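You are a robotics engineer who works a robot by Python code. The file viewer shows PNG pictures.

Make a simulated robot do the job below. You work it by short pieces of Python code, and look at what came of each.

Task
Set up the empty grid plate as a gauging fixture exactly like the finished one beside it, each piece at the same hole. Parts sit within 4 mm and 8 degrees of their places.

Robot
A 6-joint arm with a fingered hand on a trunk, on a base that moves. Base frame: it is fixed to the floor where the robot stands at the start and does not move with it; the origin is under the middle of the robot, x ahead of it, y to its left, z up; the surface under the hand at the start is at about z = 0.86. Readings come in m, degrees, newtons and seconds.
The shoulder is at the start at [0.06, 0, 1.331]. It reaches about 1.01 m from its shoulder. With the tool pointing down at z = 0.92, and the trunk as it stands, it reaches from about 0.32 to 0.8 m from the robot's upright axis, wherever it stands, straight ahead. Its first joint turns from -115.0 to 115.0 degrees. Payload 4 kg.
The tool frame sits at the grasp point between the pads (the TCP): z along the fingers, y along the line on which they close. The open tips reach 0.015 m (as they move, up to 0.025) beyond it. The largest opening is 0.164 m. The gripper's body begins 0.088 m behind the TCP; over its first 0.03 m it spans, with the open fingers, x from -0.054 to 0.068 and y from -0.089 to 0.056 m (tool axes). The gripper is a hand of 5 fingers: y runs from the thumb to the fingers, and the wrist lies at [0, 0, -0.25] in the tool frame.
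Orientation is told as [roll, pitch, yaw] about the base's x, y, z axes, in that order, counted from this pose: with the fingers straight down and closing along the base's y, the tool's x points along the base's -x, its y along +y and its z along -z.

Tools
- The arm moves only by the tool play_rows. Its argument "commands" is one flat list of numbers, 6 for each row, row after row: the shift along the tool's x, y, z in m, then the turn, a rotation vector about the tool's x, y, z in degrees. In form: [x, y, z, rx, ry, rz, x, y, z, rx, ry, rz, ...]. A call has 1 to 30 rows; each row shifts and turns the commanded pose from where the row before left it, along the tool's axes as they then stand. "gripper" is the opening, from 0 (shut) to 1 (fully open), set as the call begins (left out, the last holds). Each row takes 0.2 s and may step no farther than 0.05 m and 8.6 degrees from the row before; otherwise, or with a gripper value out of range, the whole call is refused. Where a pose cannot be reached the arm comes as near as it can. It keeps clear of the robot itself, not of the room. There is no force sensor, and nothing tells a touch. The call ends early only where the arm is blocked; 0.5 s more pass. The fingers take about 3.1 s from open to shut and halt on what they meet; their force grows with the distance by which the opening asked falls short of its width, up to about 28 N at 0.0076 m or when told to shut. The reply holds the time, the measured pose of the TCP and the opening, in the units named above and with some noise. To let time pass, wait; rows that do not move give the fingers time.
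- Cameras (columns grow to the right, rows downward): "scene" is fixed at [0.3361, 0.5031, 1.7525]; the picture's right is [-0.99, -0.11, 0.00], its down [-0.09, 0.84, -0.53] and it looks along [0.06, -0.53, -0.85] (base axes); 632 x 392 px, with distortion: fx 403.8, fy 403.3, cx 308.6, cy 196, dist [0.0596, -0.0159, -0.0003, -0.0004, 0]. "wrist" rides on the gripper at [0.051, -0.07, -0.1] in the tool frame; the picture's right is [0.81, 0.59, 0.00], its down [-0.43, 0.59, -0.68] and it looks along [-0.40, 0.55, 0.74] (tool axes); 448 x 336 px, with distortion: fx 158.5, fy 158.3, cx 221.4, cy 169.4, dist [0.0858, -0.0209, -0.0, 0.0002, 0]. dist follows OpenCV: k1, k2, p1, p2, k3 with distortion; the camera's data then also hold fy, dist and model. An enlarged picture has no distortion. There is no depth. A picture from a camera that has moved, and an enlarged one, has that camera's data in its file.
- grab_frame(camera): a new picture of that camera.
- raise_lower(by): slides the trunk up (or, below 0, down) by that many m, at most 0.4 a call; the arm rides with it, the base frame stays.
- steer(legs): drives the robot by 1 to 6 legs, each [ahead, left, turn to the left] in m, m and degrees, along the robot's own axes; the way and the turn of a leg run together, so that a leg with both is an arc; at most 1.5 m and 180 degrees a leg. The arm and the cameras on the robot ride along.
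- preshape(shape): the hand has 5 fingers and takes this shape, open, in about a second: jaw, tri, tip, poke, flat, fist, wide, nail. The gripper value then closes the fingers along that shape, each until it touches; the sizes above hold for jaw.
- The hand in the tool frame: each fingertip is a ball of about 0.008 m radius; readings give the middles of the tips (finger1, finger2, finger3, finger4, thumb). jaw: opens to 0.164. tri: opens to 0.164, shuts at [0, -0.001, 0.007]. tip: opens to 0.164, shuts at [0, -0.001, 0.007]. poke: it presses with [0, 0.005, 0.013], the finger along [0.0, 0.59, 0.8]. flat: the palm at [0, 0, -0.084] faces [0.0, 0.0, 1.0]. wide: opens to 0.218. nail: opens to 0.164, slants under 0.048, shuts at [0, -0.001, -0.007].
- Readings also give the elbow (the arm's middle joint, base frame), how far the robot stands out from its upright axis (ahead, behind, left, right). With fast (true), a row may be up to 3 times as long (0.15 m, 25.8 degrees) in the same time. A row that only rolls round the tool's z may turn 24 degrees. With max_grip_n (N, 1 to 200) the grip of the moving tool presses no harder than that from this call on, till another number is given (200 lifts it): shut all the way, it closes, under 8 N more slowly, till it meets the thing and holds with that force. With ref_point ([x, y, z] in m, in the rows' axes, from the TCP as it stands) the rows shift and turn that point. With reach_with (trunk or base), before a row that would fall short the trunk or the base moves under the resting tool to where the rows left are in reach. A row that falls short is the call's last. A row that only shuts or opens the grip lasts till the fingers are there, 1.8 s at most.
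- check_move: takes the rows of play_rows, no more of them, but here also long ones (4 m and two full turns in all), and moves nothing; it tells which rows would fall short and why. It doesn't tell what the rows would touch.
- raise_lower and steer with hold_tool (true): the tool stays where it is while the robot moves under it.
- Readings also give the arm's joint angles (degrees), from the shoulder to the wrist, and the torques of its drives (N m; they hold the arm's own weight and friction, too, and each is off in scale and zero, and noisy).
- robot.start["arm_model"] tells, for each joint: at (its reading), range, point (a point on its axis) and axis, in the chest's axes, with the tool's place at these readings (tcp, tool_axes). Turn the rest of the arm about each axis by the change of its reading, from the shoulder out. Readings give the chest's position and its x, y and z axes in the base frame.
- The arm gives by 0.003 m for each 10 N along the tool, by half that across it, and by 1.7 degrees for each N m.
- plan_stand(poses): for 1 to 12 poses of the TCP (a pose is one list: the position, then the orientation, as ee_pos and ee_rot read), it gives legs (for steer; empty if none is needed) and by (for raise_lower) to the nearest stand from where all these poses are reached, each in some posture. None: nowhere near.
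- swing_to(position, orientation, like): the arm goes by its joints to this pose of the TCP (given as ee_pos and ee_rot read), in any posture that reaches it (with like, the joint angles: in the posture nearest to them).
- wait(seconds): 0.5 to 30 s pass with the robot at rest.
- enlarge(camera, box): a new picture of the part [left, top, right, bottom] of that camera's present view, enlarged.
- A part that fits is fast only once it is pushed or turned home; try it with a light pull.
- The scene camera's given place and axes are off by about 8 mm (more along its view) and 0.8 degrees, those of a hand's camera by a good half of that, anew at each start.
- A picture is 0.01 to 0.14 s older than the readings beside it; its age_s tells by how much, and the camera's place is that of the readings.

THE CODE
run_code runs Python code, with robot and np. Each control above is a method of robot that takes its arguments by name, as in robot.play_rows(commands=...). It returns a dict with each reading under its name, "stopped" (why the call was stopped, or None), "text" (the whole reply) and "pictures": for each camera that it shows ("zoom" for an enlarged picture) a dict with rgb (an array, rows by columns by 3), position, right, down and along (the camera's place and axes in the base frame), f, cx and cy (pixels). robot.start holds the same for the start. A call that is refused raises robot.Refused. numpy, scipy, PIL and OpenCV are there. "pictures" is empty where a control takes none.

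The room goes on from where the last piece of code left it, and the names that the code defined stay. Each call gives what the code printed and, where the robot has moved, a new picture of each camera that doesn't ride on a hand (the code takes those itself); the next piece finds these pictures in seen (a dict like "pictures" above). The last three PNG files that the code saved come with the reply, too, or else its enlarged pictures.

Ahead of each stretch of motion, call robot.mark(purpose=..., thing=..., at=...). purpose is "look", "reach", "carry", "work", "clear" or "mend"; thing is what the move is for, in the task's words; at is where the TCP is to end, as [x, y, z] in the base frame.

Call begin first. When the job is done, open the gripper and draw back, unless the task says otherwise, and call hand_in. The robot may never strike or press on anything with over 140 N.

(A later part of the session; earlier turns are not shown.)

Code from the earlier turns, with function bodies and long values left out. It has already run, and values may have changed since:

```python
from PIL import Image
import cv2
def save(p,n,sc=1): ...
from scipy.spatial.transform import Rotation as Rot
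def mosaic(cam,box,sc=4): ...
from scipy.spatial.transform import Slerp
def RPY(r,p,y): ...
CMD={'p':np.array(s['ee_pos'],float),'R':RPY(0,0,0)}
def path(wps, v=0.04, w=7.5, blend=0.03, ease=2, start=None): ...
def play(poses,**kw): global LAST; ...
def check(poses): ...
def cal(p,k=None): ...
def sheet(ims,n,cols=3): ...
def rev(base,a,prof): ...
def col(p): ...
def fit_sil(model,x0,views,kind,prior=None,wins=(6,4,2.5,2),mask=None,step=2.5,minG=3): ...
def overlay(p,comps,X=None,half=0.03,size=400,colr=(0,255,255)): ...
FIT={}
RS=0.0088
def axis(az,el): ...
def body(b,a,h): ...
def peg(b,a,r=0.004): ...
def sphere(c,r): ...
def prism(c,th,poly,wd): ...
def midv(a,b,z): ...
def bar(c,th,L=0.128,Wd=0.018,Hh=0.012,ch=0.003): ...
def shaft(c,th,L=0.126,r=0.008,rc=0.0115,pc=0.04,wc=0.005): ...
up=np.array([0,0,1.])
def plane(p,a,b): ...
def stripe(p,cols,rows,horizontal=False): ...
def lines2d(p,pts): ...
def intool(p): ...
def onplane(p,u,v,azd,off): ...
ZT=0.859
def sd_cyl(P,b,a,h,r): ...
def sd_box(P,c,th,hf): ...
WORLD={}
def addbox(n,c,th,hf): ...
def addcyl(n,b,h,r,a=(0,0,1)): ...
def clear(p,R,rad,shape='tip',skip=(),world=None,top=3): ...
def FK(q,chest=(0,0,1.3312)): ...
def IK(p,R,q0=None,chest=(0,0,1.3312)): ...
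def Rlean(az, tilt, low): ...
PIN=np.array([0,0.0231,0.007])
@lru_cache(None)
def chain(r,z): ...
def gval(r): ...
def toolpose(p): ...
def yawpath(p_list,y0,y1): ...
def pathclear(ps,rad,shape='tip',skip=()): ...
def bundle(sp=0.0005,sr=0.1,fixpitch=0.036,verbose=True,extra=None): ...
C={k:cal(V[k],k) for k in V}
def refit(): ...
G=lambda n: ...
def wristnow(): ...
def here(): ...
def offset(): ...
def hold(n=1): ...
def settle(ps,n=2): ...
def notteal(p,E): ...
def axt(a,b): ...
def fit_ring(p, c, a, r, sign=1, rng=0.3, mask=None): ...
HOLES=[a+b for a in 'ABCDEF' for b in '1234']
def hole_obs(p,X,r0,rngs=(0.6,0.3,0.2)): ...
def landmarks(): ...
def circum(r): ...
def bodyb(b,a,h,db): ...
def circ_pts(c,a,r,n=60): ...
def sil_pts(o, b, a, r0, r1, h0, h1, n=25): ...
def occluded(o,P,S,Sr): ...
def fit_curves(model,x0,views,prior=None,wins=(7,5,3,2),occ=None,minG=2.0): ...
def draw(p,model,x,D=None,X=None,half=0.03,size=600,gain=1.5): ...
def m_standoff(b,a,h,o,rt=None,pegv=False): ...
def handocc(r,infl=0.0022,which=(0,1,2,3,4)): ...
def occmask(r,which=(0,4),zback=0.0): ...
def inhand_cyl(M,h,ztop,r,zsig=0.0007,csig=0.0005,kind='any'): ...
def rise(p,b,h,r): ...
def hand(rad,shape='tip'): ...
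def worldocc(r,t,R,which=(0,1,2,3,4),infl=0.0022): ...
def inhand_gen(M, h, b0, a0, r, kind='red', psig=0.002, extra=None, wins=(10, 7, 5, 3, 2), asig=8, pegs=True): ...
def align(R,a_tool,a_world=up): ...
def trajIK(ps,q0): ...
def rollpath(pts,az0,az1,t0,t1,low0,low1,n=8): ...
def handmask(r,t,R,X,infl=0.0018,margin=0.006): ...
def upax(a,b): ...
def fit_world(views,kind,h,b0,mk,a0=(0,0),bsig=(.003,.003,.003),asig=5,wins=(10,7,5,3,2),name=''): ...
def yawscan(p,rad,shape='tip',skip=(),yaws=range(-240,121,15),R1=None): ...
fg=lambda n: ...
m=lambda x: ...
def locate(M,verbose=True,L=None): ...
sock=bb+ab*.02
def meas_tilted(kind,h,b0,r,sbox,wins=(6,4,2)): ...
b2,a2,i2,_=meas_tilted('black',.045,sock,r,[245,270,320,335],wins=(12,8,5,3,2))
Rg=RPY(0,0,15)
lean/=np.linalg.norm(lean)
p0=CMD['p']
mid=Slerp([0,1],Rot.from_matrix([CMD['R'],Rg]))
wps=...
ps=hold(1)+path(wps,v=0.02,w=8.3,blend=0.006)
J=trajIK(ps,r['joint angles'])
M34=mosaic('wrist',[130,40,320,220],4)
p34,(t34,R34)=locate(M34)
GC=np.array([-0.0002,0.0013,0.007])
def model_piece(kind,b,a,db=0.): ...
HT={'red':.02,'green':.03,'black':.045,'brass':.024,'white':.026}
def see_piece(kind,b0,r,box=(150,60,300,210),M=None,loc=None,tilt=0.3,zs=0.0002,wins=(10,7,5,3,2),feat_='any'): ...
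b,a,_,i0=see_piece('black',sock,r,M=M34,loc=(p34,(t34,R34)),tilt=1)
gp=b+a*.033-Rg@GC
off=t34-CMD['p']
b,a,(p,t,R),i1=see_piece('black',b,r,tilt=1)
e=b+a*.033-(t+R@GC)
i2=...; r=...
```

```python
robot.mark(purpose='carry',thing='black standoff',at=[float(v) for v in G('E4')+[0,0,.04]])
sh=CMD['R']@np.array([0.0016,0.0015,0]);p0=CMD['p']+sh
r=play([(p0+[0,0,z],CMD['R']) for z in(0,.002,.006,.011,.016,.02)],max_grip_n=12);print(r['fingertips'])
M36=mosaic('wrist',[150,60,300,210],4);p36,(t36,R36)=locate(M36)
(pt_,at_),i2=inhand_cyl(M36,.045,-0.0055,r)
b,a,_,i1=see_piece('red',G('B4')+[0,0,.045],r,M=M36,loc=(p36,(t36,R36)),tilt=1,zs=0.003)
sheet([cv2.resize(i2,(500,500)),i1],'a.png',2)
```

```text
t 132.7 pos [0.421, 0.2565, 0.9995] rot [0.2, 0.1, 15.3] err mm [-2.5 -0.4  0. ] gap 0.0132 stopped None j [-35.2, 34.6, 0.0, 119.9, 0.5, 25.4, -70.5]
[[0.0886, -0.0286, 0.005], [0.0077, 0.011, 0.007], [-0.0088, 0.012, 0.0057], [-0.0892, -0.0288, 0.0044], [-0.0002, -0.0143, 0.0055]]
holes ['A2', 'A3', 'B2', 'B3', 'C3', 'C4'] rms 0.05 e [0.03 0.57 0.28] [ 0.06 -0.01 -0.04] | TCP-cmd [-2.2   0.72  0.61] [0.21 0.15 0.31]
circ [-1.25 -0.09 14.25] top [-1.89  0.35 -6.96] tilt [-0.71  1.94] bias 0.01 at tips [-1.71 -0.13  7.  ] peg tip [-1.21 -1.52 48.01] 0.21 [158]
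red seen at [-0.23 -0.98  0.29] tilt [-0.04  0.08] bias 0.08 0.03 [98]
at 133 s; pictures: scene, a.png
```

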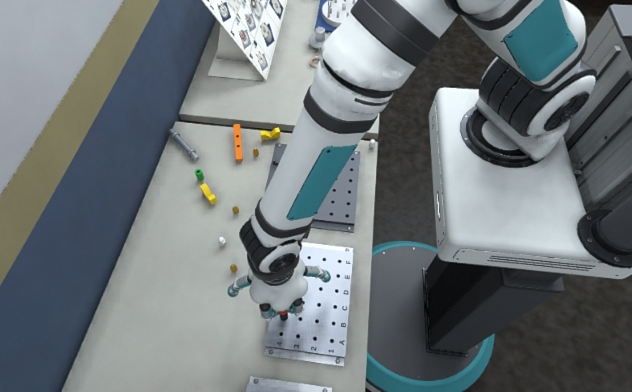

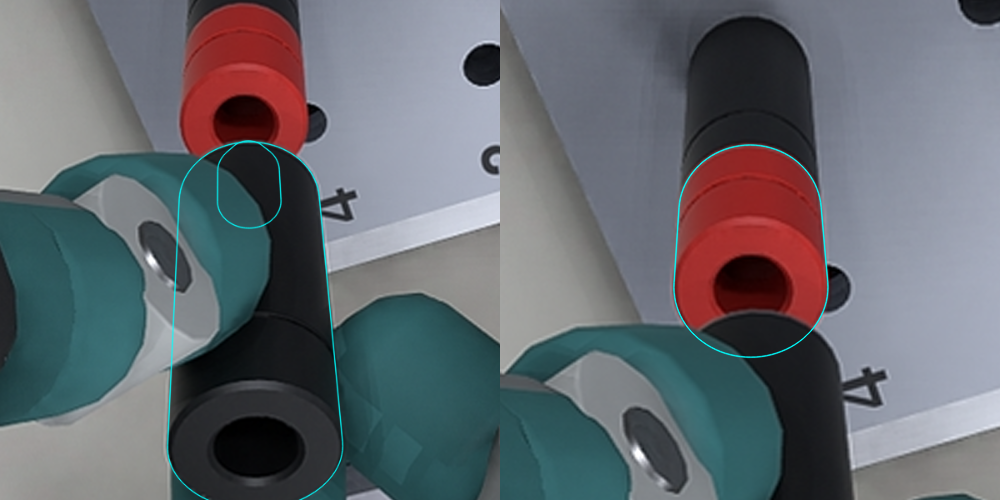

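```python
addcyl('B4',G('B4')+[-.0003,-.0003,0],.065,RS)
OFF=np.array([-0.001,0.0012,0.0003])
def inhand(kind,M,zbase,r,zsig=0.0007,csig=0.0005,a0=(0,0)):
    p=intool(M);cc=circum(r);mk=occmask(r)
    m=lambda x:model_piece(kind,x[:3],axt(x[3],x[4]),x[5])
    def attips(x): a=axt(x[3],x[4]);return x[:3]+a*(0.007-x[2])/a[2]
    pr=lambda x:np.r_[(x[2]-zbase)/zsig,x[3:5]/np.radians(3),(attips(x)[:2]-cc[:2]-[-.0004,0])/csig,x[5]/0.0002]
    best=None
    for k in ([kind] if kind in('red','green','brass') else ['any']):
      for t0 in([a0,(0.05,-0.05),(-0.05,0.05)]):
        a=axt(*t0);x0=np.r_[np.array([cc[0]-.0004,cc[1],.007])+a*(zbase-.007)/a[2],t0,0]
        x,e,nn=fit_sil(m,x0,[p],k,mask=mk,wins=(7,5,3,2),step=2,prior=pr,minG=1.5)
        sc=sum(nn)/(1+e)
        if best is None or sc>best[0]: best=(sc,x,e,nn)
    _,x,e,nn=best
    a=axt(x[3],x[4]);print('circ',(cc*1000).round(1),'base',(x[:3]*1000).round(2),'tilt',np.degrees(x[3:5]).round(2),'bias',round(x[5]*1000,2),'at tips',(attips(x)[:2]*1000).round(2),'peg tip',((x[:3]-a*.01)*1000).round(2),round(e,2),nn)
    return x[:3],a,overlay(p,m(x)+[peg(x[:3],a)],size=500,half=0.03)
def carry_path(hov,Rp,zs,yaw0,yaw1,lift=None,v=0.04,drop=0.035):
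    p0=CMD['p'];zs=max(zs,p0[2]+0.005,hov[2]+0.02)
    a=np.r_[p0[:2],zs];b=np.r_[hov[:2],zs];n=max(1,int(abs(yaw1-yaw0)//60)+1)
    wps=[(a,CMD['R'])]+[(a+(b-a)*k/n,RPY(0,0,yaw0+(yaw1-yaw0)*k/n) if k<n else Rp) for k in range(1,n+1)]+[(hov,Rp)]
    # keep away from the robot's own axis
    for w_ in(8.3,):
        for vv in(v,0.048):
            ps=settle(path(wps,v=vv,w=w_,blend=0.02,ease=2),1)
            if len(ps)<=30: break
    return ps
def go(ps,rad,shape='tip',skip=(),minc=3,**kw):
    cl=sorted([clear(p+OFF,R,rad,shape,skip,top=1)[0]+(i,) for i,(p,R) in enumerate(ps)]);J=trajIK(ps,LAST['joint angles'])
    print('rows',len(ps),'min clearance',cl[0],'joint margin',J[:,-1].min())
    assert cl[0][0]>=minc and J[:,-1].min()>1.5,'not clear'
    return play(ps,**kw)
def measure_place(kind,zbase,target,r,a0=(0,0),box=(140,40,310,210),zsig=0.0007):
    M=mosaic('wrist',list(box),4);p,(t,R)=locate(M)
    b,a,im=inhand(kind,M,zbase,r,a0=a0,zsig=zsig);d=t+R@(b-a*.01)-target
    print('axis',(R@a).round(3),'peg tip - target',(d*1000).round(2));return d,(b,a),(M,p,t,R),im
def insert(d,aw,over=0.0012):
    p0=CMD['p']-(d+aw*0.003)*[1,1,0]-np.sign(d)*[1,1,0]*np.minimum(np.abs(d)*0.3,0.0004);H_=d[2]+.01
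    n0=1 if np.hypot(*d[:2])<0.0012 else 2
    zs=[min(0.001,d[2]-.001)*k/n0 for k in range(1,n0+1)]+list(np.linspace(0,H_+over,int(np.ceil((H_+over)/0.0035))+1)[1:])+[H_+over]
    return play([(p0-[0,0,z],CMD['R']) for z in zs])
bt,at=pt_+at_*.01,at_
Rp=align(RPY(0,0,-50),(at+[0,0,-1])/np.linalg.norm(at+[0,0,-1]));hov=G('E4')+[0,0,.006]-Rp@pt_-OFF
p0=CMD['p']
ps=settle(path([(np.r_[p0[:2]+[0,-.03],p0[2]+.003],RPY(0,0,0)),(hov+[0,0,.035],Rp),(hov,Rp)],v=0.025,blend=0.012),1)
r=go(ps,0.015);print(r['fingertips'])
d,(bt,at),(M,p,t,R),i1=measure_place('black',bt[2],G('E4'),r)
sheet([i1],'a.png',1);save(M,'b.png')
```

```text
rows 14 min clearance (37.9, 'red_s2', 'f4', 12) joint margin 19.5
t 135.8 pos [0.4205, 0.152, 0.9279] rot [1.1, -0.5, -49.7] err mm [-1.5  0.9 -1.1] gap 0.0136 stopped None j [-22.8, 42.0, 0.0, 126.4, -0.8, 10.4, -16.6]
[[0.0886, -0.0286, 0.005], [0.0077, 0.011, 0.007], [-0.0083, 0.0111, 0.0061], [-0.09, -0.03, 0.0054], [-0.0002, -0.0143, 0.0055]]
holes ['C3', 'C4', 'D2', 'D3', 'D4', 'E2', 'E3', 'F3', 'F4'] rms 0.06 e [0.67 0.05 0.7 ] [ 0.03 -0.07  0.05] | TCP-cmd [-2.59  1.55 -0.68] [-0.1  -0.09  0.28]
circ [-0.4 -0.4 13.9] base [-1.86 -0.97 37.91] tilt [0.32 1.03] bias 0.11 at tips [-1.68 -0.42] peg tip [-1.91 -1.15 47.91] 0.18 [175]
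axis [-0.008  0.011  1.   ] peg tip - target [-0.77 -0.03  5.13]
at 136 s; pictures: scene, a.png, b.png
```

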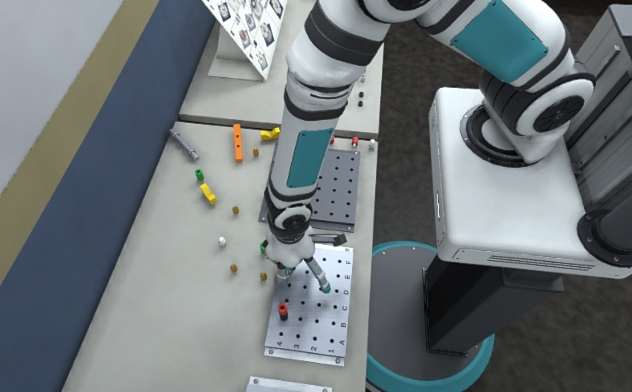

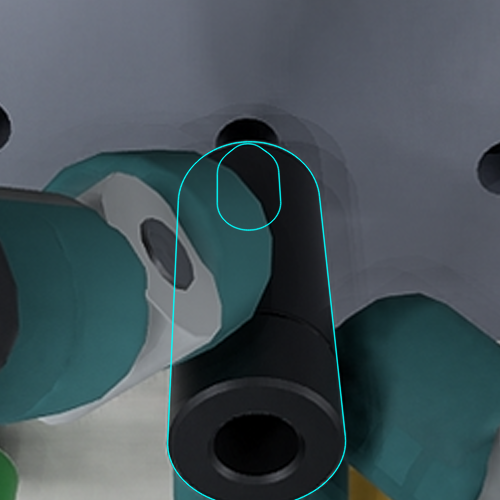

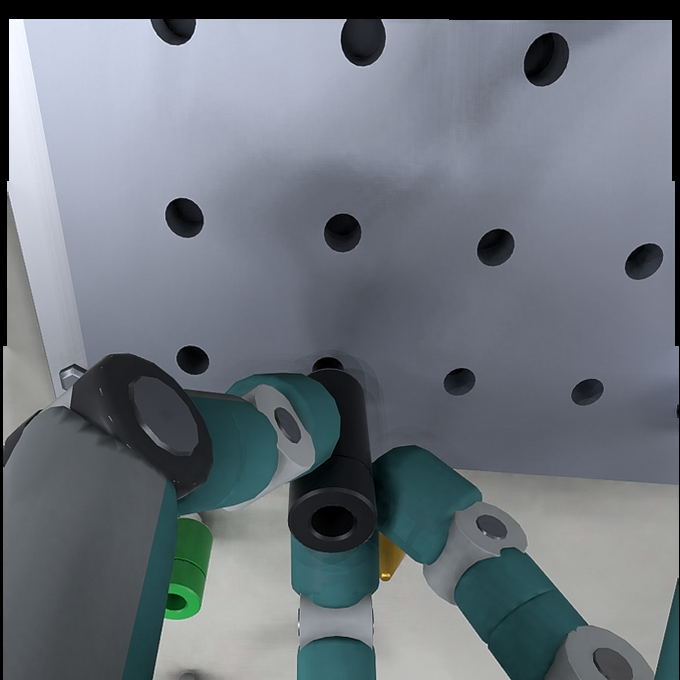

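```python
robot.mark(purpose='work',thing='black standoff',at=[float(v) for v in CMD['p']-[0,0,.016]])
r=insert(d,R@at);print(r['fingertips'],r['joint torques'])
d,(bt,at),(M,p,t,R),i1=measure_place('black',bt[2],G('E4'),r,zsig=0.0015)
sheet([i1,overlay(p,model_piece('black',G('E4'),up),size=500)],'a.png',2)
for n,z in dict(F1=.025,A3=.025,C3=.02,F3=.02,E2=.015,D1=.02,A1=.02).items(): print(n,IK(G(n)+[0,0,z],RPY(0,0,-60))[:2],IK(G(n)+[0,0,z+.08],RPY(0,0,-60))[:2])
```

```text
t 137.4 pos [0.4212, 0.1514, 0.9129] rot [1.0, -0.5, -49.7] err mm [-1.9  0.3  0.2] gap 0.0138 stopped None j [-22.8, 44.6, 0.0, 125.2, -1.0, 9.1, -16.4]
[[0.0886, -0.0286, 0.005], [0.0081, 0.0109, 0.006], [-0.0083, 0.0111, 0.0061], [-0.0886, -0.029, 0.0051], [-0.0002, -0.0143, 0.0055]] [-0.77, -18.86, -0.02, -4.34, -0.02, -0.12, 0.0]
holes ['C4', 'D2', 'D3', 'D4', 'E2', 'E3', 'F3'] rms 0.06 e [ 1.16 -0.04 -1.14] [-0.04 -0.06 -0.02] | TCP-cmd [-2.46  1.87  0.6 ] [-0.11 -0.02  0.31]
circ [-0.2 -0.3 14. ] base [-1.68 -1.34 37.76] tilt [-0.26  1.78] bias 0.02 at tips [-1.82 -0.39] peg tip [-1.64 -1.65 47.76] 0.22 [172]
axis [0.009 0.012 1.   ] peg tip - target [-0.24  0.17 -9.78]
F1 (array([-24.7,  44.4,   0. , 140.5,  -0.5,  -4.9,  -4.8]), 6.5) (array([-24.7,  27.2,   0. , 146.5,   0.4,   6.4,  -5.7]), 0.5)
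A3 (array([-41.8,  50. ,   0. , 114.3,   0.2,  15.8,  11.7]), 32.7) (array([-41.8,  37.8,   0. , 118.9,   0.1,  23.2,  11.7]), 28.1)
C3 (array([-34.2,  48.4,   0. , 121.9,   0.3,   9.8,   4. ]), 25.1) (array([-34.2,  35.1,   0. , 126.9,   0.2,  18. ,   4.1]), 20.1)
F3 (array([-19.5,  46.5,   0. , 130.2,   0.7,   3.4, -11.2]), 16.8) (array([-19.5,  31.8,   0. , 135.6,   0.2,  12.7, -10.7]), 11.4)
E2 (array([-27.6,  47. ,   0. , 132.4,   4. ,   0.6,  -6.3]), 14.6) (array([-27.6,  31.7,   0. , 138.2,   0.3,  10.1,  -2.6]), 8.8)
D1 (array([-36.5,  45.8,   0. , 134.4, -12.4,  -0.2,  18.9]), 12.6) (array([-36.5,  30.2,   0. , 140.2,   0.3,   9.7,   6.2]), 6.8)
A1 (array([-49. ,  48.2,   0. , 122.5,   0.3,   9.3,  18.7]), 24.5) (array([-49. ,  34.9,   0. , 127.6,   0.2,  17.6,  18.9]), 19.4)
at 137 s; pictures: scene, a.png
```

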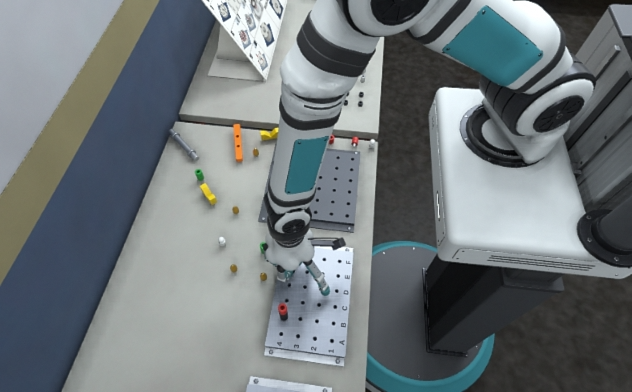

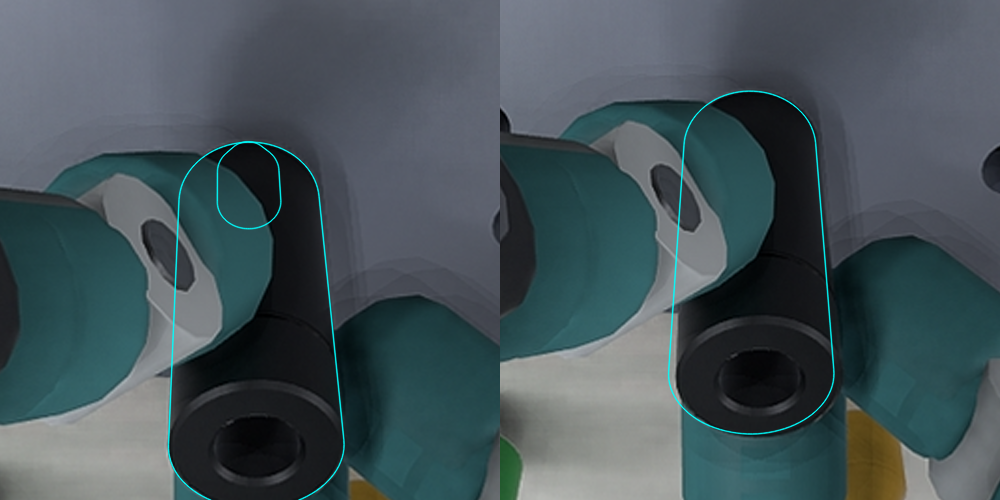

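```python
robot.mark(purpose='clear',thing='black standoff',at=[float(v) for v in CMD['p']+[0,0,.06]])
r=play(hold(2),gripper=gval(0.0325));print(r['fingertips'])
addcyl('E4',G('E4'),.045,RS)
top=G('E4')+[0,0,.045];a_=np.array([0,.744,-.667]);tipt=np.array([0,.0105,.0125])-a_*.01
for azd in(-80,-70,-60,-50,-40,-30):
    R=align(Rlean(np.radians(azd),48,-90),a_);p=top-[0,0,.01]-R@tipt
    print(azd,IK(p,R,[-10,60,0,100,50,50,-160])[:2],clear(p,R,[0,.022,.022,0,.017],skip=['E4'],top=2),clear(p,R,.035,skip=['E4'],top=2))
x=FIT['red_l2'];x[2]=ZT+RS;x[4]=0
Sx=cal(mosaic('scene',[320,115,390,165],6))
m=lambda x:[body([x[0],x[1],ZT+RS],axis(x[2],0),.02)]
xx,e,nn=fit_sil(m,[x[0],x[1],x[3]],[Sx,C['S0'],C['M0']],'red');print(xx[:2]*1000,np.degrees(xx[2]),e,nn);x[:2]=xx[:2];x[3]=xx[2]
Rg=Rlean(x[3],45,90);pp=x[:3]+axis(x[3],0)*0.0115+[0,0,.002];pg=pp-Rg@PIN
print(pg,clear(pg,Rg,0.0325,skip=['red_l2'],top=5),clear(pg-[0,0,.002],Rg,[0,.024,.024,0,.015],skip=['red_l2'],top=5))
```

```text
t 139.1 pos [0.4213, 0.1515, 0.9128] rot [1.0, -0.5, -49.7] err mm [-1.8  0.4  0.1] gap 0.0477 stopped None j [-22.8, 44.6, 0.0, 125.2, -1.0, 9.1, -16.5]
[[0.1112, -0.0359, -0.0088], [0.0186, 0.0261, 0.0078], [-0.0185, 0.0262, 0.007], [-0.1133, -0.0369, -0.0112], [0.0005, -0.0338, 0.0069]]
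-80 (array([   7. ,   58. ,    0. ,  116. ,   68.1,   50.1, -172.5]), -0.5) [(9.8, 'green2', 'f4'), (12.6, 'plate', 'f1')] [(4.2, 'plate', 'th'), (9.8, 'green2', 'f4')]
-70 (array([   5.3,   59.3,    0. ,  110.4,   57.3,   53.2, -168.4]), 3.6) [(6.6, 'brass3', 'f4'), (13.1, 'plate', 'f1')] [(4.2, 'plate', 'th'), (6.6, 'brass3', 'f4')]
-60 (array([   3.1,   60.8,    0. ,  104.9,   48.2,   56.9, -165.7]), 6.3) [(0.4, 'brass3', 'f4'), (16.0, 'brass4', 'f4')] [(0.4, 'brass3', 'f4'), (5.6, 'plate', 'th')]
-50 (array([   0.6,   62.5,    0. ,   99.5,   40.3,   61. , -164.5]), 7.5) [(10.3, 'green2', 'th'), (11.9, 'brass3', 'f4')] [(6.1, 'green2', 'th'), (6.7, 'plate', 'th')]
-40 (array([  -2.2,   64.3,    0. ,   94.4,   33.5,   65.1, -164.4]), 7.6) [(2.5, 'green2', 'th'), (10.4, 'white2', 'f1')] [(-7.8, 'green2', 'th'), (7.4, 'plate', 'th')]
-30 (array([  -5.2,   66. ,    0. ,   89.7,   27.4,   69.1, -165.3]), 6.7) [(-2.8, 'white2', 'f1'), (0.6, 'green2', 'th')] [(-12.4, 'green2', 'th'), (-2.8, 'white2', 'f1')]
[ 294.6924 -245.6477] -93.23614583014883 0.3140765379639845 [57, 48, 82]
[ 0.2947 -0.2458  0.8911] [(0.2, 'table', 'f2'), (17.0, 'white1', 'f3'), (19.6, 'red_s1', 'f1'), (27.4, 'rflange', 'f3'), (28.3, 'rack', 'th')] [(3.1, 'table', 'f2'), (18.1, 'red_s1', 'f1'), (19.1, 'white1', 'f3'), (22.4, 'rack', 'th'), (23.3, 'rflange', 'f3')]
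at 139 s; pictures: scene, 496_zoom.png
```

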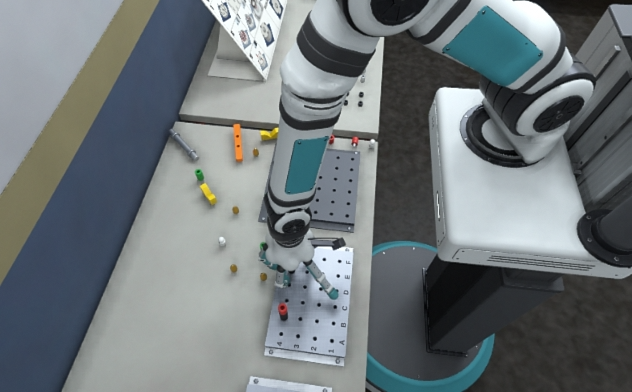

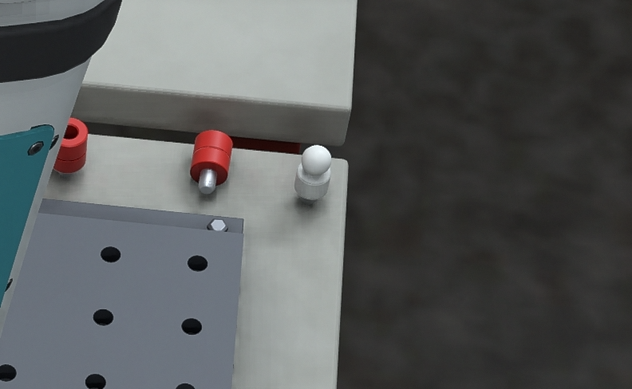

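```python
BASEP={}
for n in('red_s1','red_s2','green1','green2','green3'): BASEP[n]=FIT[n][:3]-[0,0,HT['red' if n[0]=='r' else 'green']]
for n in FIT:
    if n[:5] in('white','brass'): BASEP[n]=FIT[n][:3].copy()
for n in BASEP:
    BASEP[n][2]=0.8732 if n in('red_s2','green1','white2') else 0.8692
    k='red' if n[0]=='r' else n[:5];addcyl(n,BASEP[n]-[0,0,.01],HT[k]+.01,RS if k in('red','green') else .00775)
HG={'red':.0115,'green':.02,'brass':.0062,'white':.0062}
def kindof(n): return 'red' if n[0]=='r' else n[:5]
def scan(n,target):
    k=kindof(n);print(n,'pick');yawscan(BASEP[n]+[0,0,HG[k]+.007],[.015,.025],skip=[n,'table','rflange'])
    print('place');yawscan(target+[0,0,HG[k]+.007],[.015,.022],skip=[n,'plate']+[h for h in HOLES if np.linalg.norm((G(h)-target)[:2])<.005])
scan('green2',G('A3'));scan('brass3',G('A3')+[0,0,.03])
```

```text
green2 pick
-240:9brass4 -225:9plate -210:-3white3 -195:-14E4 -180:2E4 -165:-0brass3 -150:-2brass3 -135:18E4 -120:-3white2 -105:2white2 -90:5red_s2 -75:-5red_s2 -60:-4E4 -45:-10E4 -30:8brass2 -15:8plate 0:8white3 15:-7white3 30:-10white2 45:7brass3 60:-6brass3 75:-0red_s2
place
-210:10B4 -195:-1B4 -180:-14B4 -165:-13B4 -150:-1B4 -135:8B4 -120:-4B4 -105:-16B4 -90:-11B4 -75:2B4 -60:13B4 -45:14B4 -30:10B4 -15:13B4 0:15B4 15:3B4 30:-9B4 45:-16B4 60:-6B4 75:6B4 90:6finF3 105:4finF3
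brass3 pick
-225:17brass4 -210:21green2 -195:12plate -180:3brass4 -165:2plate -150:4plate -135:3green2 -120:-11green2 -105:6green2 -90:13brass4 -75:20brass4 -60:16white3 -45:-1white3 -30:0brass4 -15:1E4 0:6plate 15:-5green2 30:-6green2 45:11brass4 60:15brass4 75:22green2 90:9white3
place
-210:11B4 -195:-0B4 -180:-10B4 -165:-10B4 -150:0B4 -135:9B4 -120:-2B4 -105:-10B4 -90:-8B4 -75:3B4 -60:14B4 -45:20B4 -30:16B4 -15:19B4 0:15B4 15:4B4 30:-7B4 45:-10B4 60:-4B4 75:7B4 90:6finF3 105:4finF3
at 139 s; pictures: none, as the robot has not moved
```

```python
OFF=np.array([-0.0012,0.0012,0.0002])
YAW=[-50]
def travel(goal,yaw,zs,R1=None,v=0.04,via=(),end=None):
    p0=CMD['p'];R1=RPY(0,0,yaw) if R1 is None else R1;y0=YAW[0]
    zs=max(zs,p0[2]+0.01,goal[2]+0.01)
    P=np.array([np.r_[p0[:2],zs]]+[np.r_[q[:2],zs] for q in via]+[np.r_[goal[:2],zs]]);L=np.r_[0,np.cumsum(np.linalg.norm(np.diff(P,axis=0),axis=1))]+1e-9*np.arange(len(P))
    us=sorted(set(np.linspace(0,1,int(abs(yaw-y0)//60)+2)[1:].round(6))|set((L[1:]/L[-1]).round(6)))
    wps=[(P[0],CMD['R'])]+[(np.array([np.interp(u*L[-1],L,P[:,k]) for k in range(3)]),RPY(0,0,y0+(yaw-y0)*u) if u<1 else R1) for u in us]+[(goal,R1)]
    # slower near both ends, where the fingers pass the parts
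    for vv,ez in((v*0.8,3),(v,3),(0.048,3),(0.048,2)):
        ps=settle(path(wps,v=vv,w=8.4,blend=0.018,ease=ez),1)
        if len(ps)<=30: break
    return ps
NAME={'red':'red standoff','green':'green standoff','black':'black standoff','brass':'brass cone pin','white':'white ball pin'}
HELD={}
def reach(n,yaw,zs,hg=None,via=(),rad=0.024,minc=2.5):
    k=kindof(n);hg=hg or HG[k];Rg=RPY(0,0,yaw);gp=BASEP[n]+[0,0,hg]-Rg@GC
    ps=travel(gp-OFF,yaw,zs,via=via)
    robot.mark(purpose='reach',thing=NAME[k],at=[float(v) for v in gp])
    r=go(ps,rad,'tiplight',skip=['table'],minc=minc,gripper=gval(rad));YAW[0]=yaw
    b,a,(p,t,R),im=see_piece(k,BASEP[n],r,box=(140,40,310,210))
    e=b+a*hg-(t+R@GC);print('to centre',(e*1000).round(2));HELD.update(n=n,k=k,hg=hg,e=e,zb=(R.T@(b-t))[2],im=im);return e,im
def close(dz=True):
    e=HELD['e'].copy();e[2]=e[2] if (dz and abs(e[2])>0.0005) else 0
    e=e+np.sign(e)*[1,1,0]*np.minimum(np.abs(e)*0.3,0.0004);HELD['zb']-=e[2]*-1
    p0=CMD['p']+e
    if np.linalg.norm(e)>0.0016: play([(p0,CMD['R'])]*1)
    r=play([(p0,CMD['R'])]*4,gripper=0,max_grip_n=7);print(r['fingertips'])
    M=mosaic('wrist',[170,90,290,200],4);b,a,im=inhand(HELD['k'],M,HELD['zb'],r);HELD.update(b=b,a=a);WORLD.pop(HELD['n'],None)
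    return im
e,i0=reach('green2',-10,0.975)
if np.hypot(*e[:2])<0.004: i1=close();sheet([i0,i1],'a.png',2)
else: sheet([i0],'a.png',1)
```

```text
rows 14 min clearance (5.5, 'E4', 'th', 0) joint margin 19.6
t 142.4 pos [0.4928, 0.106, 0.8969] rot [-0.1, 0.0, -9.8] err mm [-1.1  2.1  0.9] gap 0.0319 stopped None j [-13.6, 50.4, 0.0, 113.8, -0.1, 15.8, -66.5]
holes ['F4'] rms 0.0 e [0.28 0.69 0.31] [ 0.04 -0.01 -0.01] | TCP-cmd [-1.5   1.76  0.39] [-0.09  0.1   0.2 ]
green seen at [0.03 0.05 0.01] tilt [-0.07  0.01] bias 0.07 0.18 [166]
to centre [ 0.32 -0.5  -0.18]
t 144.5 pos [0.4938, 0.1043, 0.8956] rot [-0.1, 0.0, -9.8] err mm [-0.5  1.  -0.4] gap 0.0138 stopped None j [-13.4, 50.4, 0.0, 113.8, -0.1, 15.8, -66.7]
[[0.0981, -0.032, 0.0014], [0.0082, 0.0111, 0.0072], [-0.0085, 0.0119, 0.0071], [-0.0948, -0.031, 0.0027], [0.0001, -0.0152, 0.0055]]
circ [-0.7 -0.5 14.7] base [-1.94  0.63 25.67] tilt [ 0.88 -3.79] bias 0.01 at tips [-1.65 -0.6 ] peg tip [-2.09  1.29 35.64] 0.25 [113]
at 144 s; pictures: scene, a.png
```

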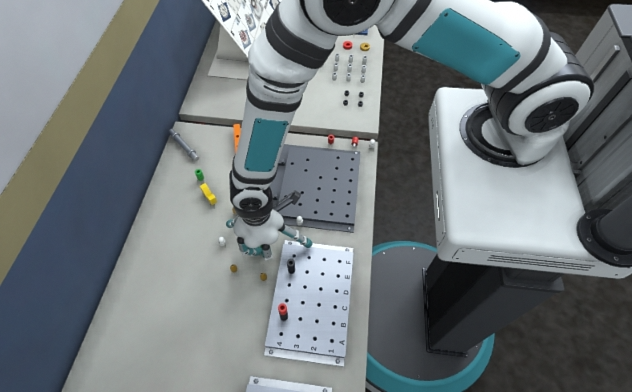

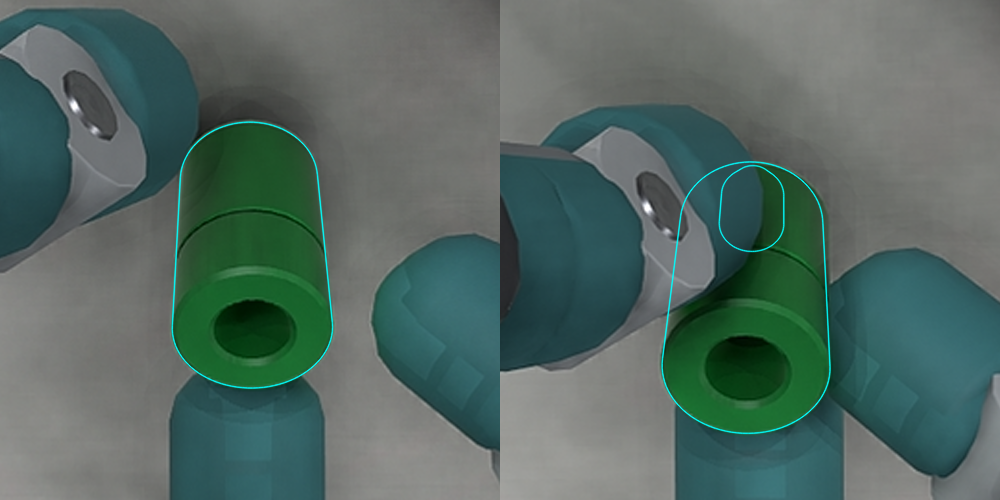

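```python
GC=np.array([-0.0007,0.0005,0.007])
def carry(target,yaw,zs,gain=0.8,via=(),h0=0.006,skip=(),grip=14,minc=2.5):
    a=HELD['a']*[gain,gain,1];a/=np.linalg.norm(a)
    Rp=align(RPY(0,0,yaw),a);tip=HELD['b']-HELD['a']*.01;hov=target+[0,0,h0]-Rp@tip
    ps=travel(hov-OFF,yaw,zs,R1=Rp,via=via)
    robot.mark(purpose='carry',thing=NAME[HELD['k']],at=[float(v) for v in hov-[0,0,h0+.01]])
    r=go(ps,0.015,'tip',skip=['table','rflange']+list(skip),minc=minc,max_grip_n=grip);YAW[0]=yaw;print(r['fingertips'])
    return remeasure(target)
def remeasure(target,zsig=0.0007):
    a=HELD['a'];d,(b,a),(M,p,t,R),im=measure_place(HELD['k'],HELD['b'][2],target,LAST,a0=(np.arctan(-a[0]/a[2]),np.arctan(-a[1]/a[2])),zsig=zsig)
    HELD.update(b=b,a=a,d=d,aw=R@a,view=(M,p,t,R));return d,im
def seat(target,over=0.0012):
    robot.mark(purpose='work',thing=NAME[HELD['k']],at=[float(v) for v in CMD['p']-[0,0,HELD['d'][2]+.01]])
    r=insert(HELD['d'],HELD['aw'],over);print(r['fingertips'],r['joint torques'])
    d,im=remeasure(target,zsig=0.0015);p=HELD['view'][1]
    return d,[im,overlay(p,model_piece(HELD['k'],target,up),size=500)]
def release(hole,h,rad=0.024):
    robot.mark(purpose='clear',thing=NAME[HELD['k']],at=[float(v) for v in CMD['p']+[0,0,.05]])
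    r=play(hold(2),gripper=gval(rad));print(r['fingertips']);addcyl(hole,G(hole),h,RS)
d,i0=carry(G('A3'),-20,0.995)
sheet([i0],'a.png',1);save(HELD['view'][0],'b.png')
```

```text
rows 17 min clearance (15.5, 'B4', 'f4', 15) joint margin 26.4
t 148.2 pos [0.3857, 0.2958, 0.9175] rot [-3.1, 0.6, -20.1] err mm [-2.9  0.4  0.7] gap 0.0131 stopped None j [-42.6, 47.6, 0.0, 114.1, -2.4, 21.2, -25.1]
[[0.1007, -0.0315, -0.0002], [0.0076, 0.0101, 0.0058], [-0.0085, 0.0106, 0.0055], [-0.1003, -0.0321, -0.0007], [0.0004, -0.0143, 0.0062]]
holes ['A1', 'A2', 'B2', 'B3', 'C2', 'C3'] rms 0.05 e [0.32 0.37 0.83] [ 0.06 -0.07 -0.09] | TCP-cmd [-3.16  0.94  1.33] [-0.17 -0.05  0.01]
circ [-0.8 -0.7 13.7] base [-2.95  1.2  25.48] tilt [ 1.77 -5.67] bias 0.08 at tips [-2.38 -0.64] peg tip [-3.25  2.19 35.43] 0.14 [129]
axis [-0.034 -0.034  0.999] peg tip - target [-0.52  0.09  7.29]
at 148 s; pictures: scene, a.png, b.png
```

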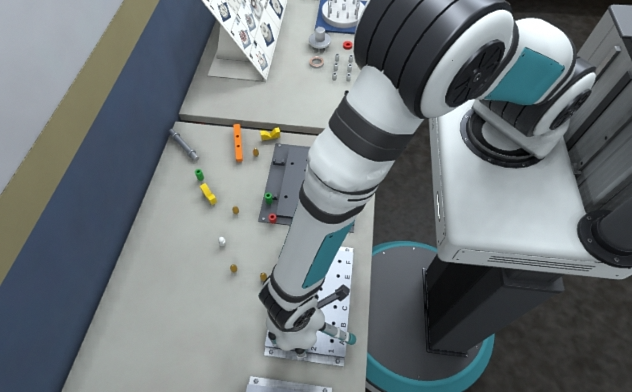

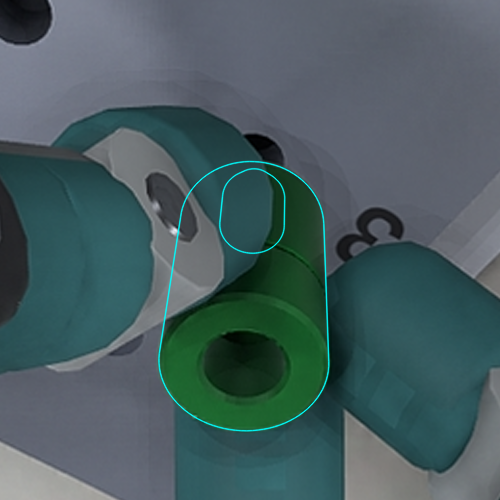

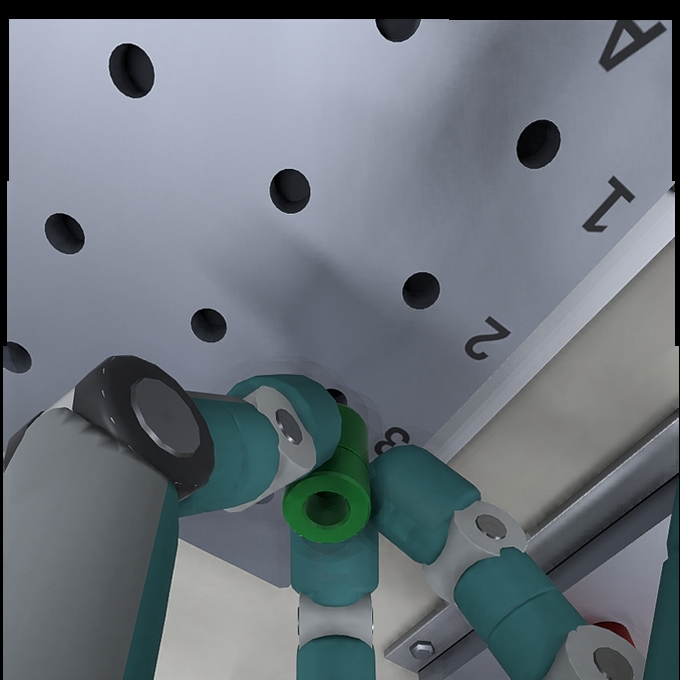

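```python
def insert(d,aw,over=0.0012):
    R0_=CMD['R'];tip=HELD['b']-HELD['a']*.01;R1=R0_;tl=np.degrees(np.arccos(aw[2]))
    if tl>1.5:
        c=np.cross(aw,up);R1=Rot.from_rotvec(c*0.8).as_matrix()@R0_;aw=Rot.from_rotvec(c*0.8).apply(aw)
    p0=CMD['p']+R0_@tip-R1@tip-(d+aw*0.003)*[1,1,0]-np.sign(d)*[1,1,0]*np.minimum(np.abs(d)*0.3,0.0004);H_=d[2]+.01
    n0=1 if (np.hypot(*d[:2])<0.0012 and tl<=1.5) else 2
    z0=max(0,min(0.003,d[2]-.003))
    zs=[z0*k/n0 for k in range(1,n0+1)]+list(np.linspace(z0,H_+over,int(np.ceil((H_+over-z0)/0.0032))+1)[1:])+[H_+over]
    return play([(p0-[0,0,z],R1) for z in zs])
d,ims=seat(G('A3'));sheet(ims,'a.png',2)
```

```text
t 150.0 pos [0.3884, 0.2969, 0.9012] rot [-5.0, 1.3, -20.0] err mm [-1.9  0.6  2.9] gap 0.0132 stopped None j [-42.6, 51.0, 0.0, 110.5, -2.6, 23.6, -25.0]
[[0.1007, -0.0315, -0.0002], [0.0057, 0.0083, 0.0054], [-0.008, 0.0099, 0.0056], [-0.1003, -0.0321, -0.0007], [0.0002, -0.0134, 0.0056]] [0.2, -17.13, -0.24, -3.55, -0.11, -0.06, -0.06]
holes ['A1', 'A2', 'A4', 'B2', 'B3', 'C2', 'C3'] rms 0.06 e [-0.33  0.68  0.35] [ 0.1  -0.04  0.01] | TCP-cmd [-1.77  2.09  3.8 ] [-0.1  -0.21  0.04]
circ [-2.4 -1.2 12.5] base [-2.5  -2.86 27.19] tilt [-0.79  4.39] bias 0.03 at tips [-2.78 -1.31] peg tip [-2.36 -3.63 37.16] 0.23 [6]
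axis [0.092 0.141 0.986] peg tip - target [-1.23 -4.08 -9.91]
at 150 s; pictures: scene, a.png
```

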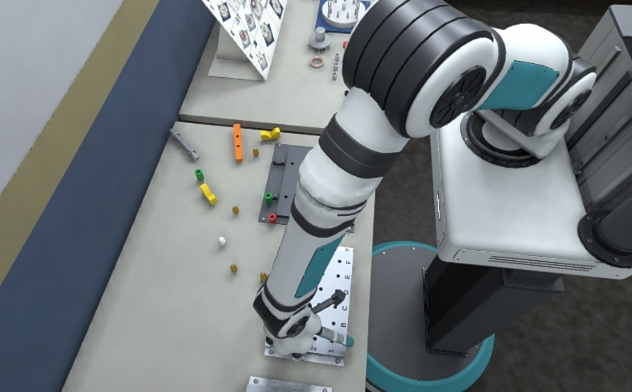

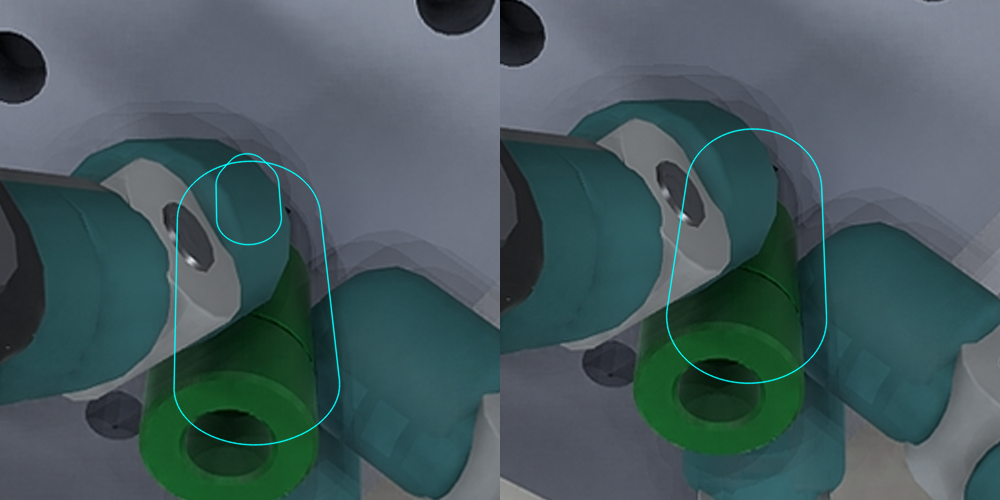

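```python
Mz=mosaic('wrist',[180,100,280,200],6)
g=(np.clip(Mz['rgb']/255.*2.0,0,1)**0.75*255).astype(np.uint8);Image.fromarray(g).resize((1200,1200),Image.BICUBIC).save('b.png')
M,p,t,R=HELD['view']
def search(kind,M,r,zs,tilts,occ=None):
    p=intool(M);cc=circum(r);mk=occmask(r);out=[]
    m=lambda x:model_piece(kind,x[:3],axt(x[3],x[4]),x[5])
    def attips(x): a=axt(x[3],x[4]);return x[:3]+a*(0.007-x[2])/a[2]
    pr=lambda x:np.r_[(attips(x)[:2]-cc[:2]-[-.0004,0])/0.001,x[5]/0.0002]
    for z in zs:
        for t0 in tilts:
            t0=np.radians(t0);a=axt(*t0);x0=np.r_[np.array([cc[0]-.0004,cc[1],.007])+a*(z-.007)/a[2],t0,0]
            try: x,e,nn=fit_sil(m,x0,[p],kind,mask=mk,wins=(12,8,5,3,2),step=2,prior=pr,minG=1.5)
            except Exception as ex: continue
            out.append((sum(nn)/(1+e),x,e,nn))
    out.sort(key=lambda o:-o[0])
    for o in out[:4]: print((o[1][:3]*1000).round(1),np.degrees(o[1][3:5]).round(1),round(o[2],2),o[3])
    x=out[0][1];return x[:3],axt(x[3],x[4]),overlay(p,m(x)+[peg(x[:3],axt(x[3],x[4]))],size=700,half=0.03)
b,a,im=search('green',M,LAST,(.017,.020,.023),[(0,-5),(0,-12),(-7,-10),(-7,-3)])
print('axis',R@a,'peg tip - hole',(t+R@(b-a*.01)-G('A3'))*1000);sheet([im],'a.png',1)
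```

```text
[-5.4 -1.1 16.4] [ 3. -6.] 0.23 [124]
[-5.6 -0.6 16.8] [ 2.9 -6.4] 0.21 [120]
[-5.6 -0.6 16.8] [ 3.1 -6.5] 0.23 [118]
[-5.7 -0.2 16.9] [ 2.9 -7.1] 0.21 [105]
axis [-0.0311 -0.0054  0.9995] peg tip - hole [ 3.8585 -1.1697  0.4718]
at 150 s; pictures: b.png, a.png
```

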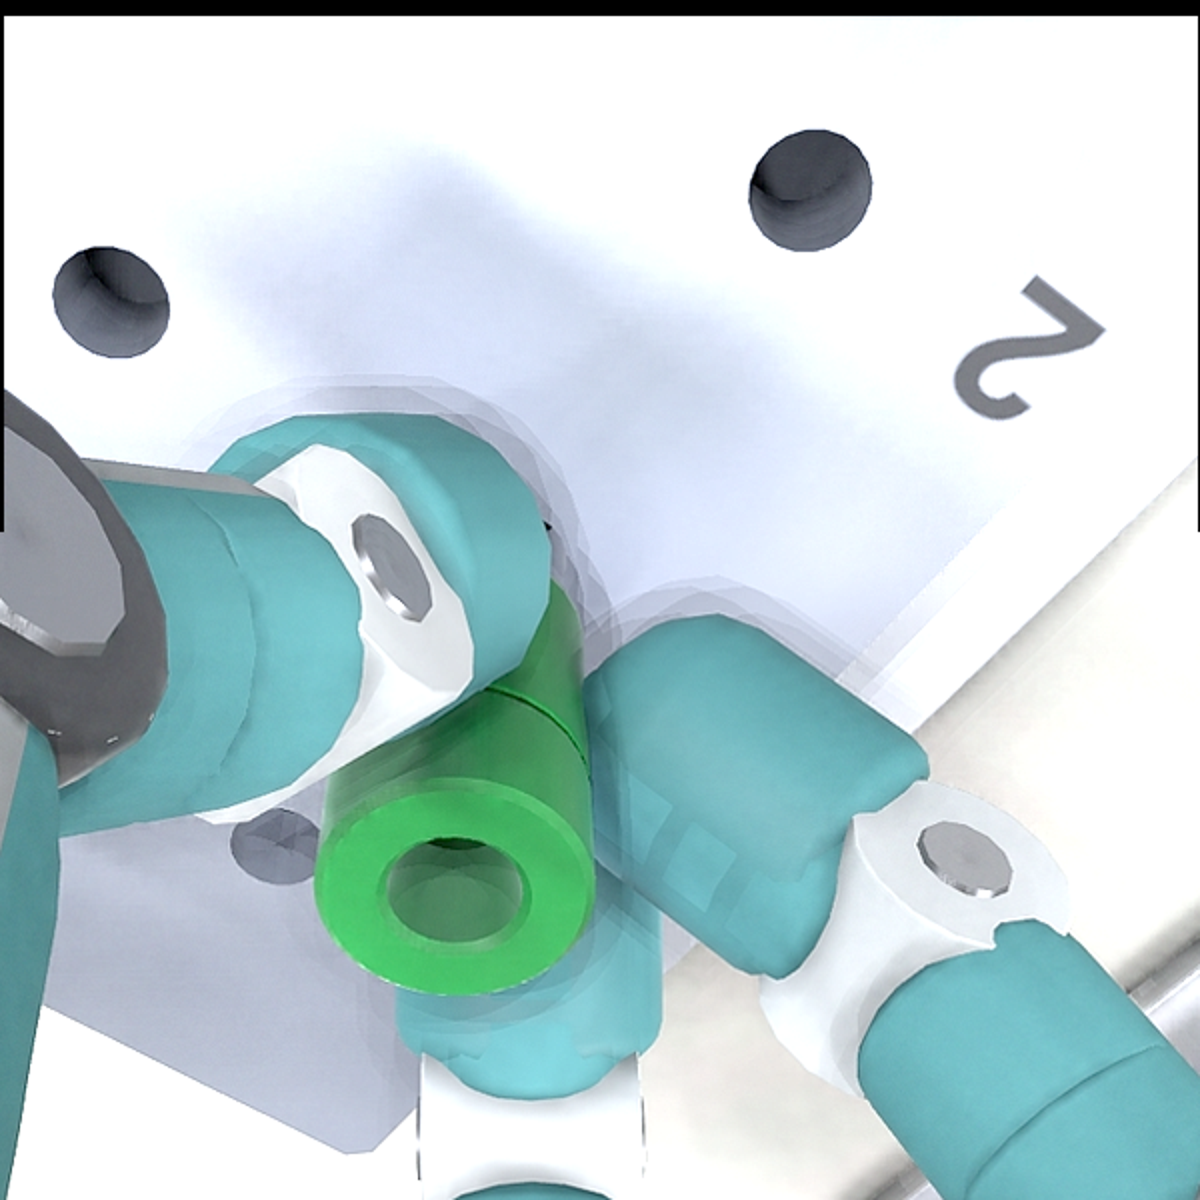

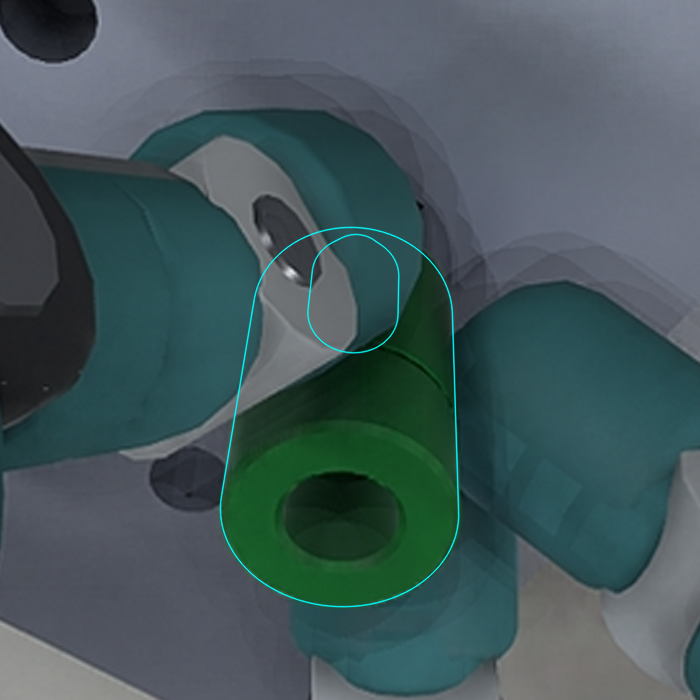

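```python
HELD.update(b=b,a=a)
robot.mark(purpose='mend',thing='green standoff',at=[float(v) for v in CMD['p']+[-.004,.001,-.006]])
p0=CMD['p'].copy()
r=play([(p0+q,CMD['R']) for q in([0,0,.003],[-.001,0,.006],[-.0042,.0013,.0062],[-.0042,.0013,.0062],[-.0042,.0013,.0062])],max_grip_n=8);print(r['fingertips'])
M=mosaic('wrist',[140,40,310,210],4);p,(t,R)=locate(M)
b,a,im=search('green',M,r,(.0165,.019),[(3,-6),(0,-9)])
d=t+R@(b-a*.01)-G('A3');print('axis',R@a,'peg tip - hole',d*1000);sheet([im],'a.png',1)
```

```text
t 151.2 pos [0.3852, 0.2976, 0.9038] rot [-5.2, 1.5, -20.0] err mm [-0.9  0.  -0.7] gap 0.0143 stopped None j [-43.0, 50.4, 0.0, 111.3, -2.5, 23.4, -24.8]
[[0.1007, -0.0315, -0.0002], [0.0067, 0.0101, 0.0066], [-0.0089, 0.0114, 0.0061], [-0.1003, -0.0321, -0.0007], [0.0003, -0.0129, 0.0051]]
holes ['A1', 'A2', 'A4', 'B2', 'B3', 'C2', 'C3'] rms 0.04 e [-0.88 -0.13  0.36] [ 0.06 -0.04 -0.04] | TCP-cmd [-2.1   0.64  0.12] [-0.1  -0.13  0.08]
[-6.2  0.3 18.3] [ 3.5 -2.2] 0.23 [132]
[-6.2  0.1 18.4] [ 3.3 -1.7] 0.24 [133]
[-6.1  0.2 18.5] [ 2.7 -1.4] 0.24 [127]
[-6.1  0.2 18.4] [ 3.1 -1.8] 0.25 [127]
axis [-0.0161  0.0596  0.9981] peg tip - hole [ 0.2837 -1.0856  0.9954]
at 151 s; pictures: scene, a.png
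```

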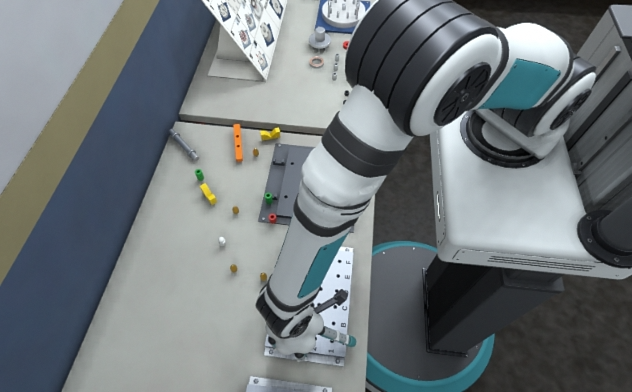

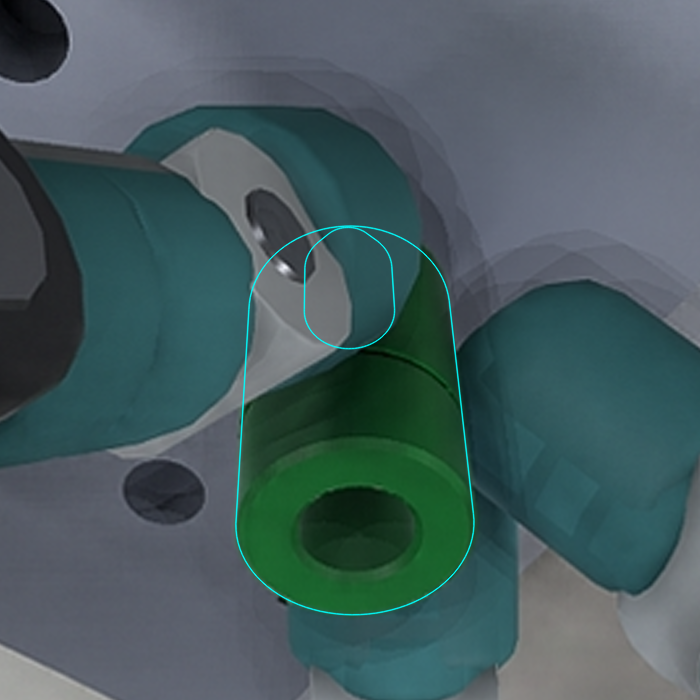

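```python
HELD.update(b=b,a=a);zb0=b[2]
p0=CMD['p']+[0.0001,0.0013,0]
r=play([(p0-[0,0,z],CMD['R']) for z in(0,.001,.003,.005,.006,.006)]);print(r['fingertips'],r['joint torques'])
M=mosaic('wrist',[140,40,310,210],4);p,(t,R)=locate(M)
b,a,im=search('green',M,r,(.0165,.019),[(3,-4),(0,-1)])
d=t+R@(b-a*.01)-G('A3');print('axis',R@a,'peg tip - hole',d*1000);sheet([im],'a.png',1)
```

```text
t 152.7 pos [0.3852, 0.2995, 0.9017] rot [-5.1, 1.4, -20.0] err mm [-1.   0.6  3.2] gap 0.0142 stopped None j [-43.3, 51.0, 0.0, 110.8, -2.5, 23.3, -24.5]
[[0.1007, -0.0315, -0.0002], [0.0072, 0.0089, 0.006], [-0.0079, 0.0112, 0.0063], [-0.1003, -0.0321, -0.0007], [-0.0005, -0.0121, 0.0049]] [-0.98, -19.46, -0.18, -4.35, -0.03, 0.29, -0.05]
holes ['A1', 'A2', 'A4', 'B2', 'B3', 'C2'] rms 0.06 e [0.08 0.29 0.54] [ 0.06 -0.04 -0.06] | TCP-cmd [-2.66  1.9   2.89] [-0.15 -0.23  0.11]
[-6.9 -0.1 17.6] [4.8 1. ] 0.24 [125]
[-6.5 -0.2 17.6] [3.7 1.6] 0.13 [111]
[-6.2 -0.2 17.6] [3.  1.7] 0.1 [99]
[-0.8 -5.7  0.2] [ 12.7 -14.3] 0.37 [87]
axis [-0.02    0.1207  0.9925] peg tip - hole [ 0.4741  0.2928 -1.4485]
at 153 s; pictures: scene, a.png
```

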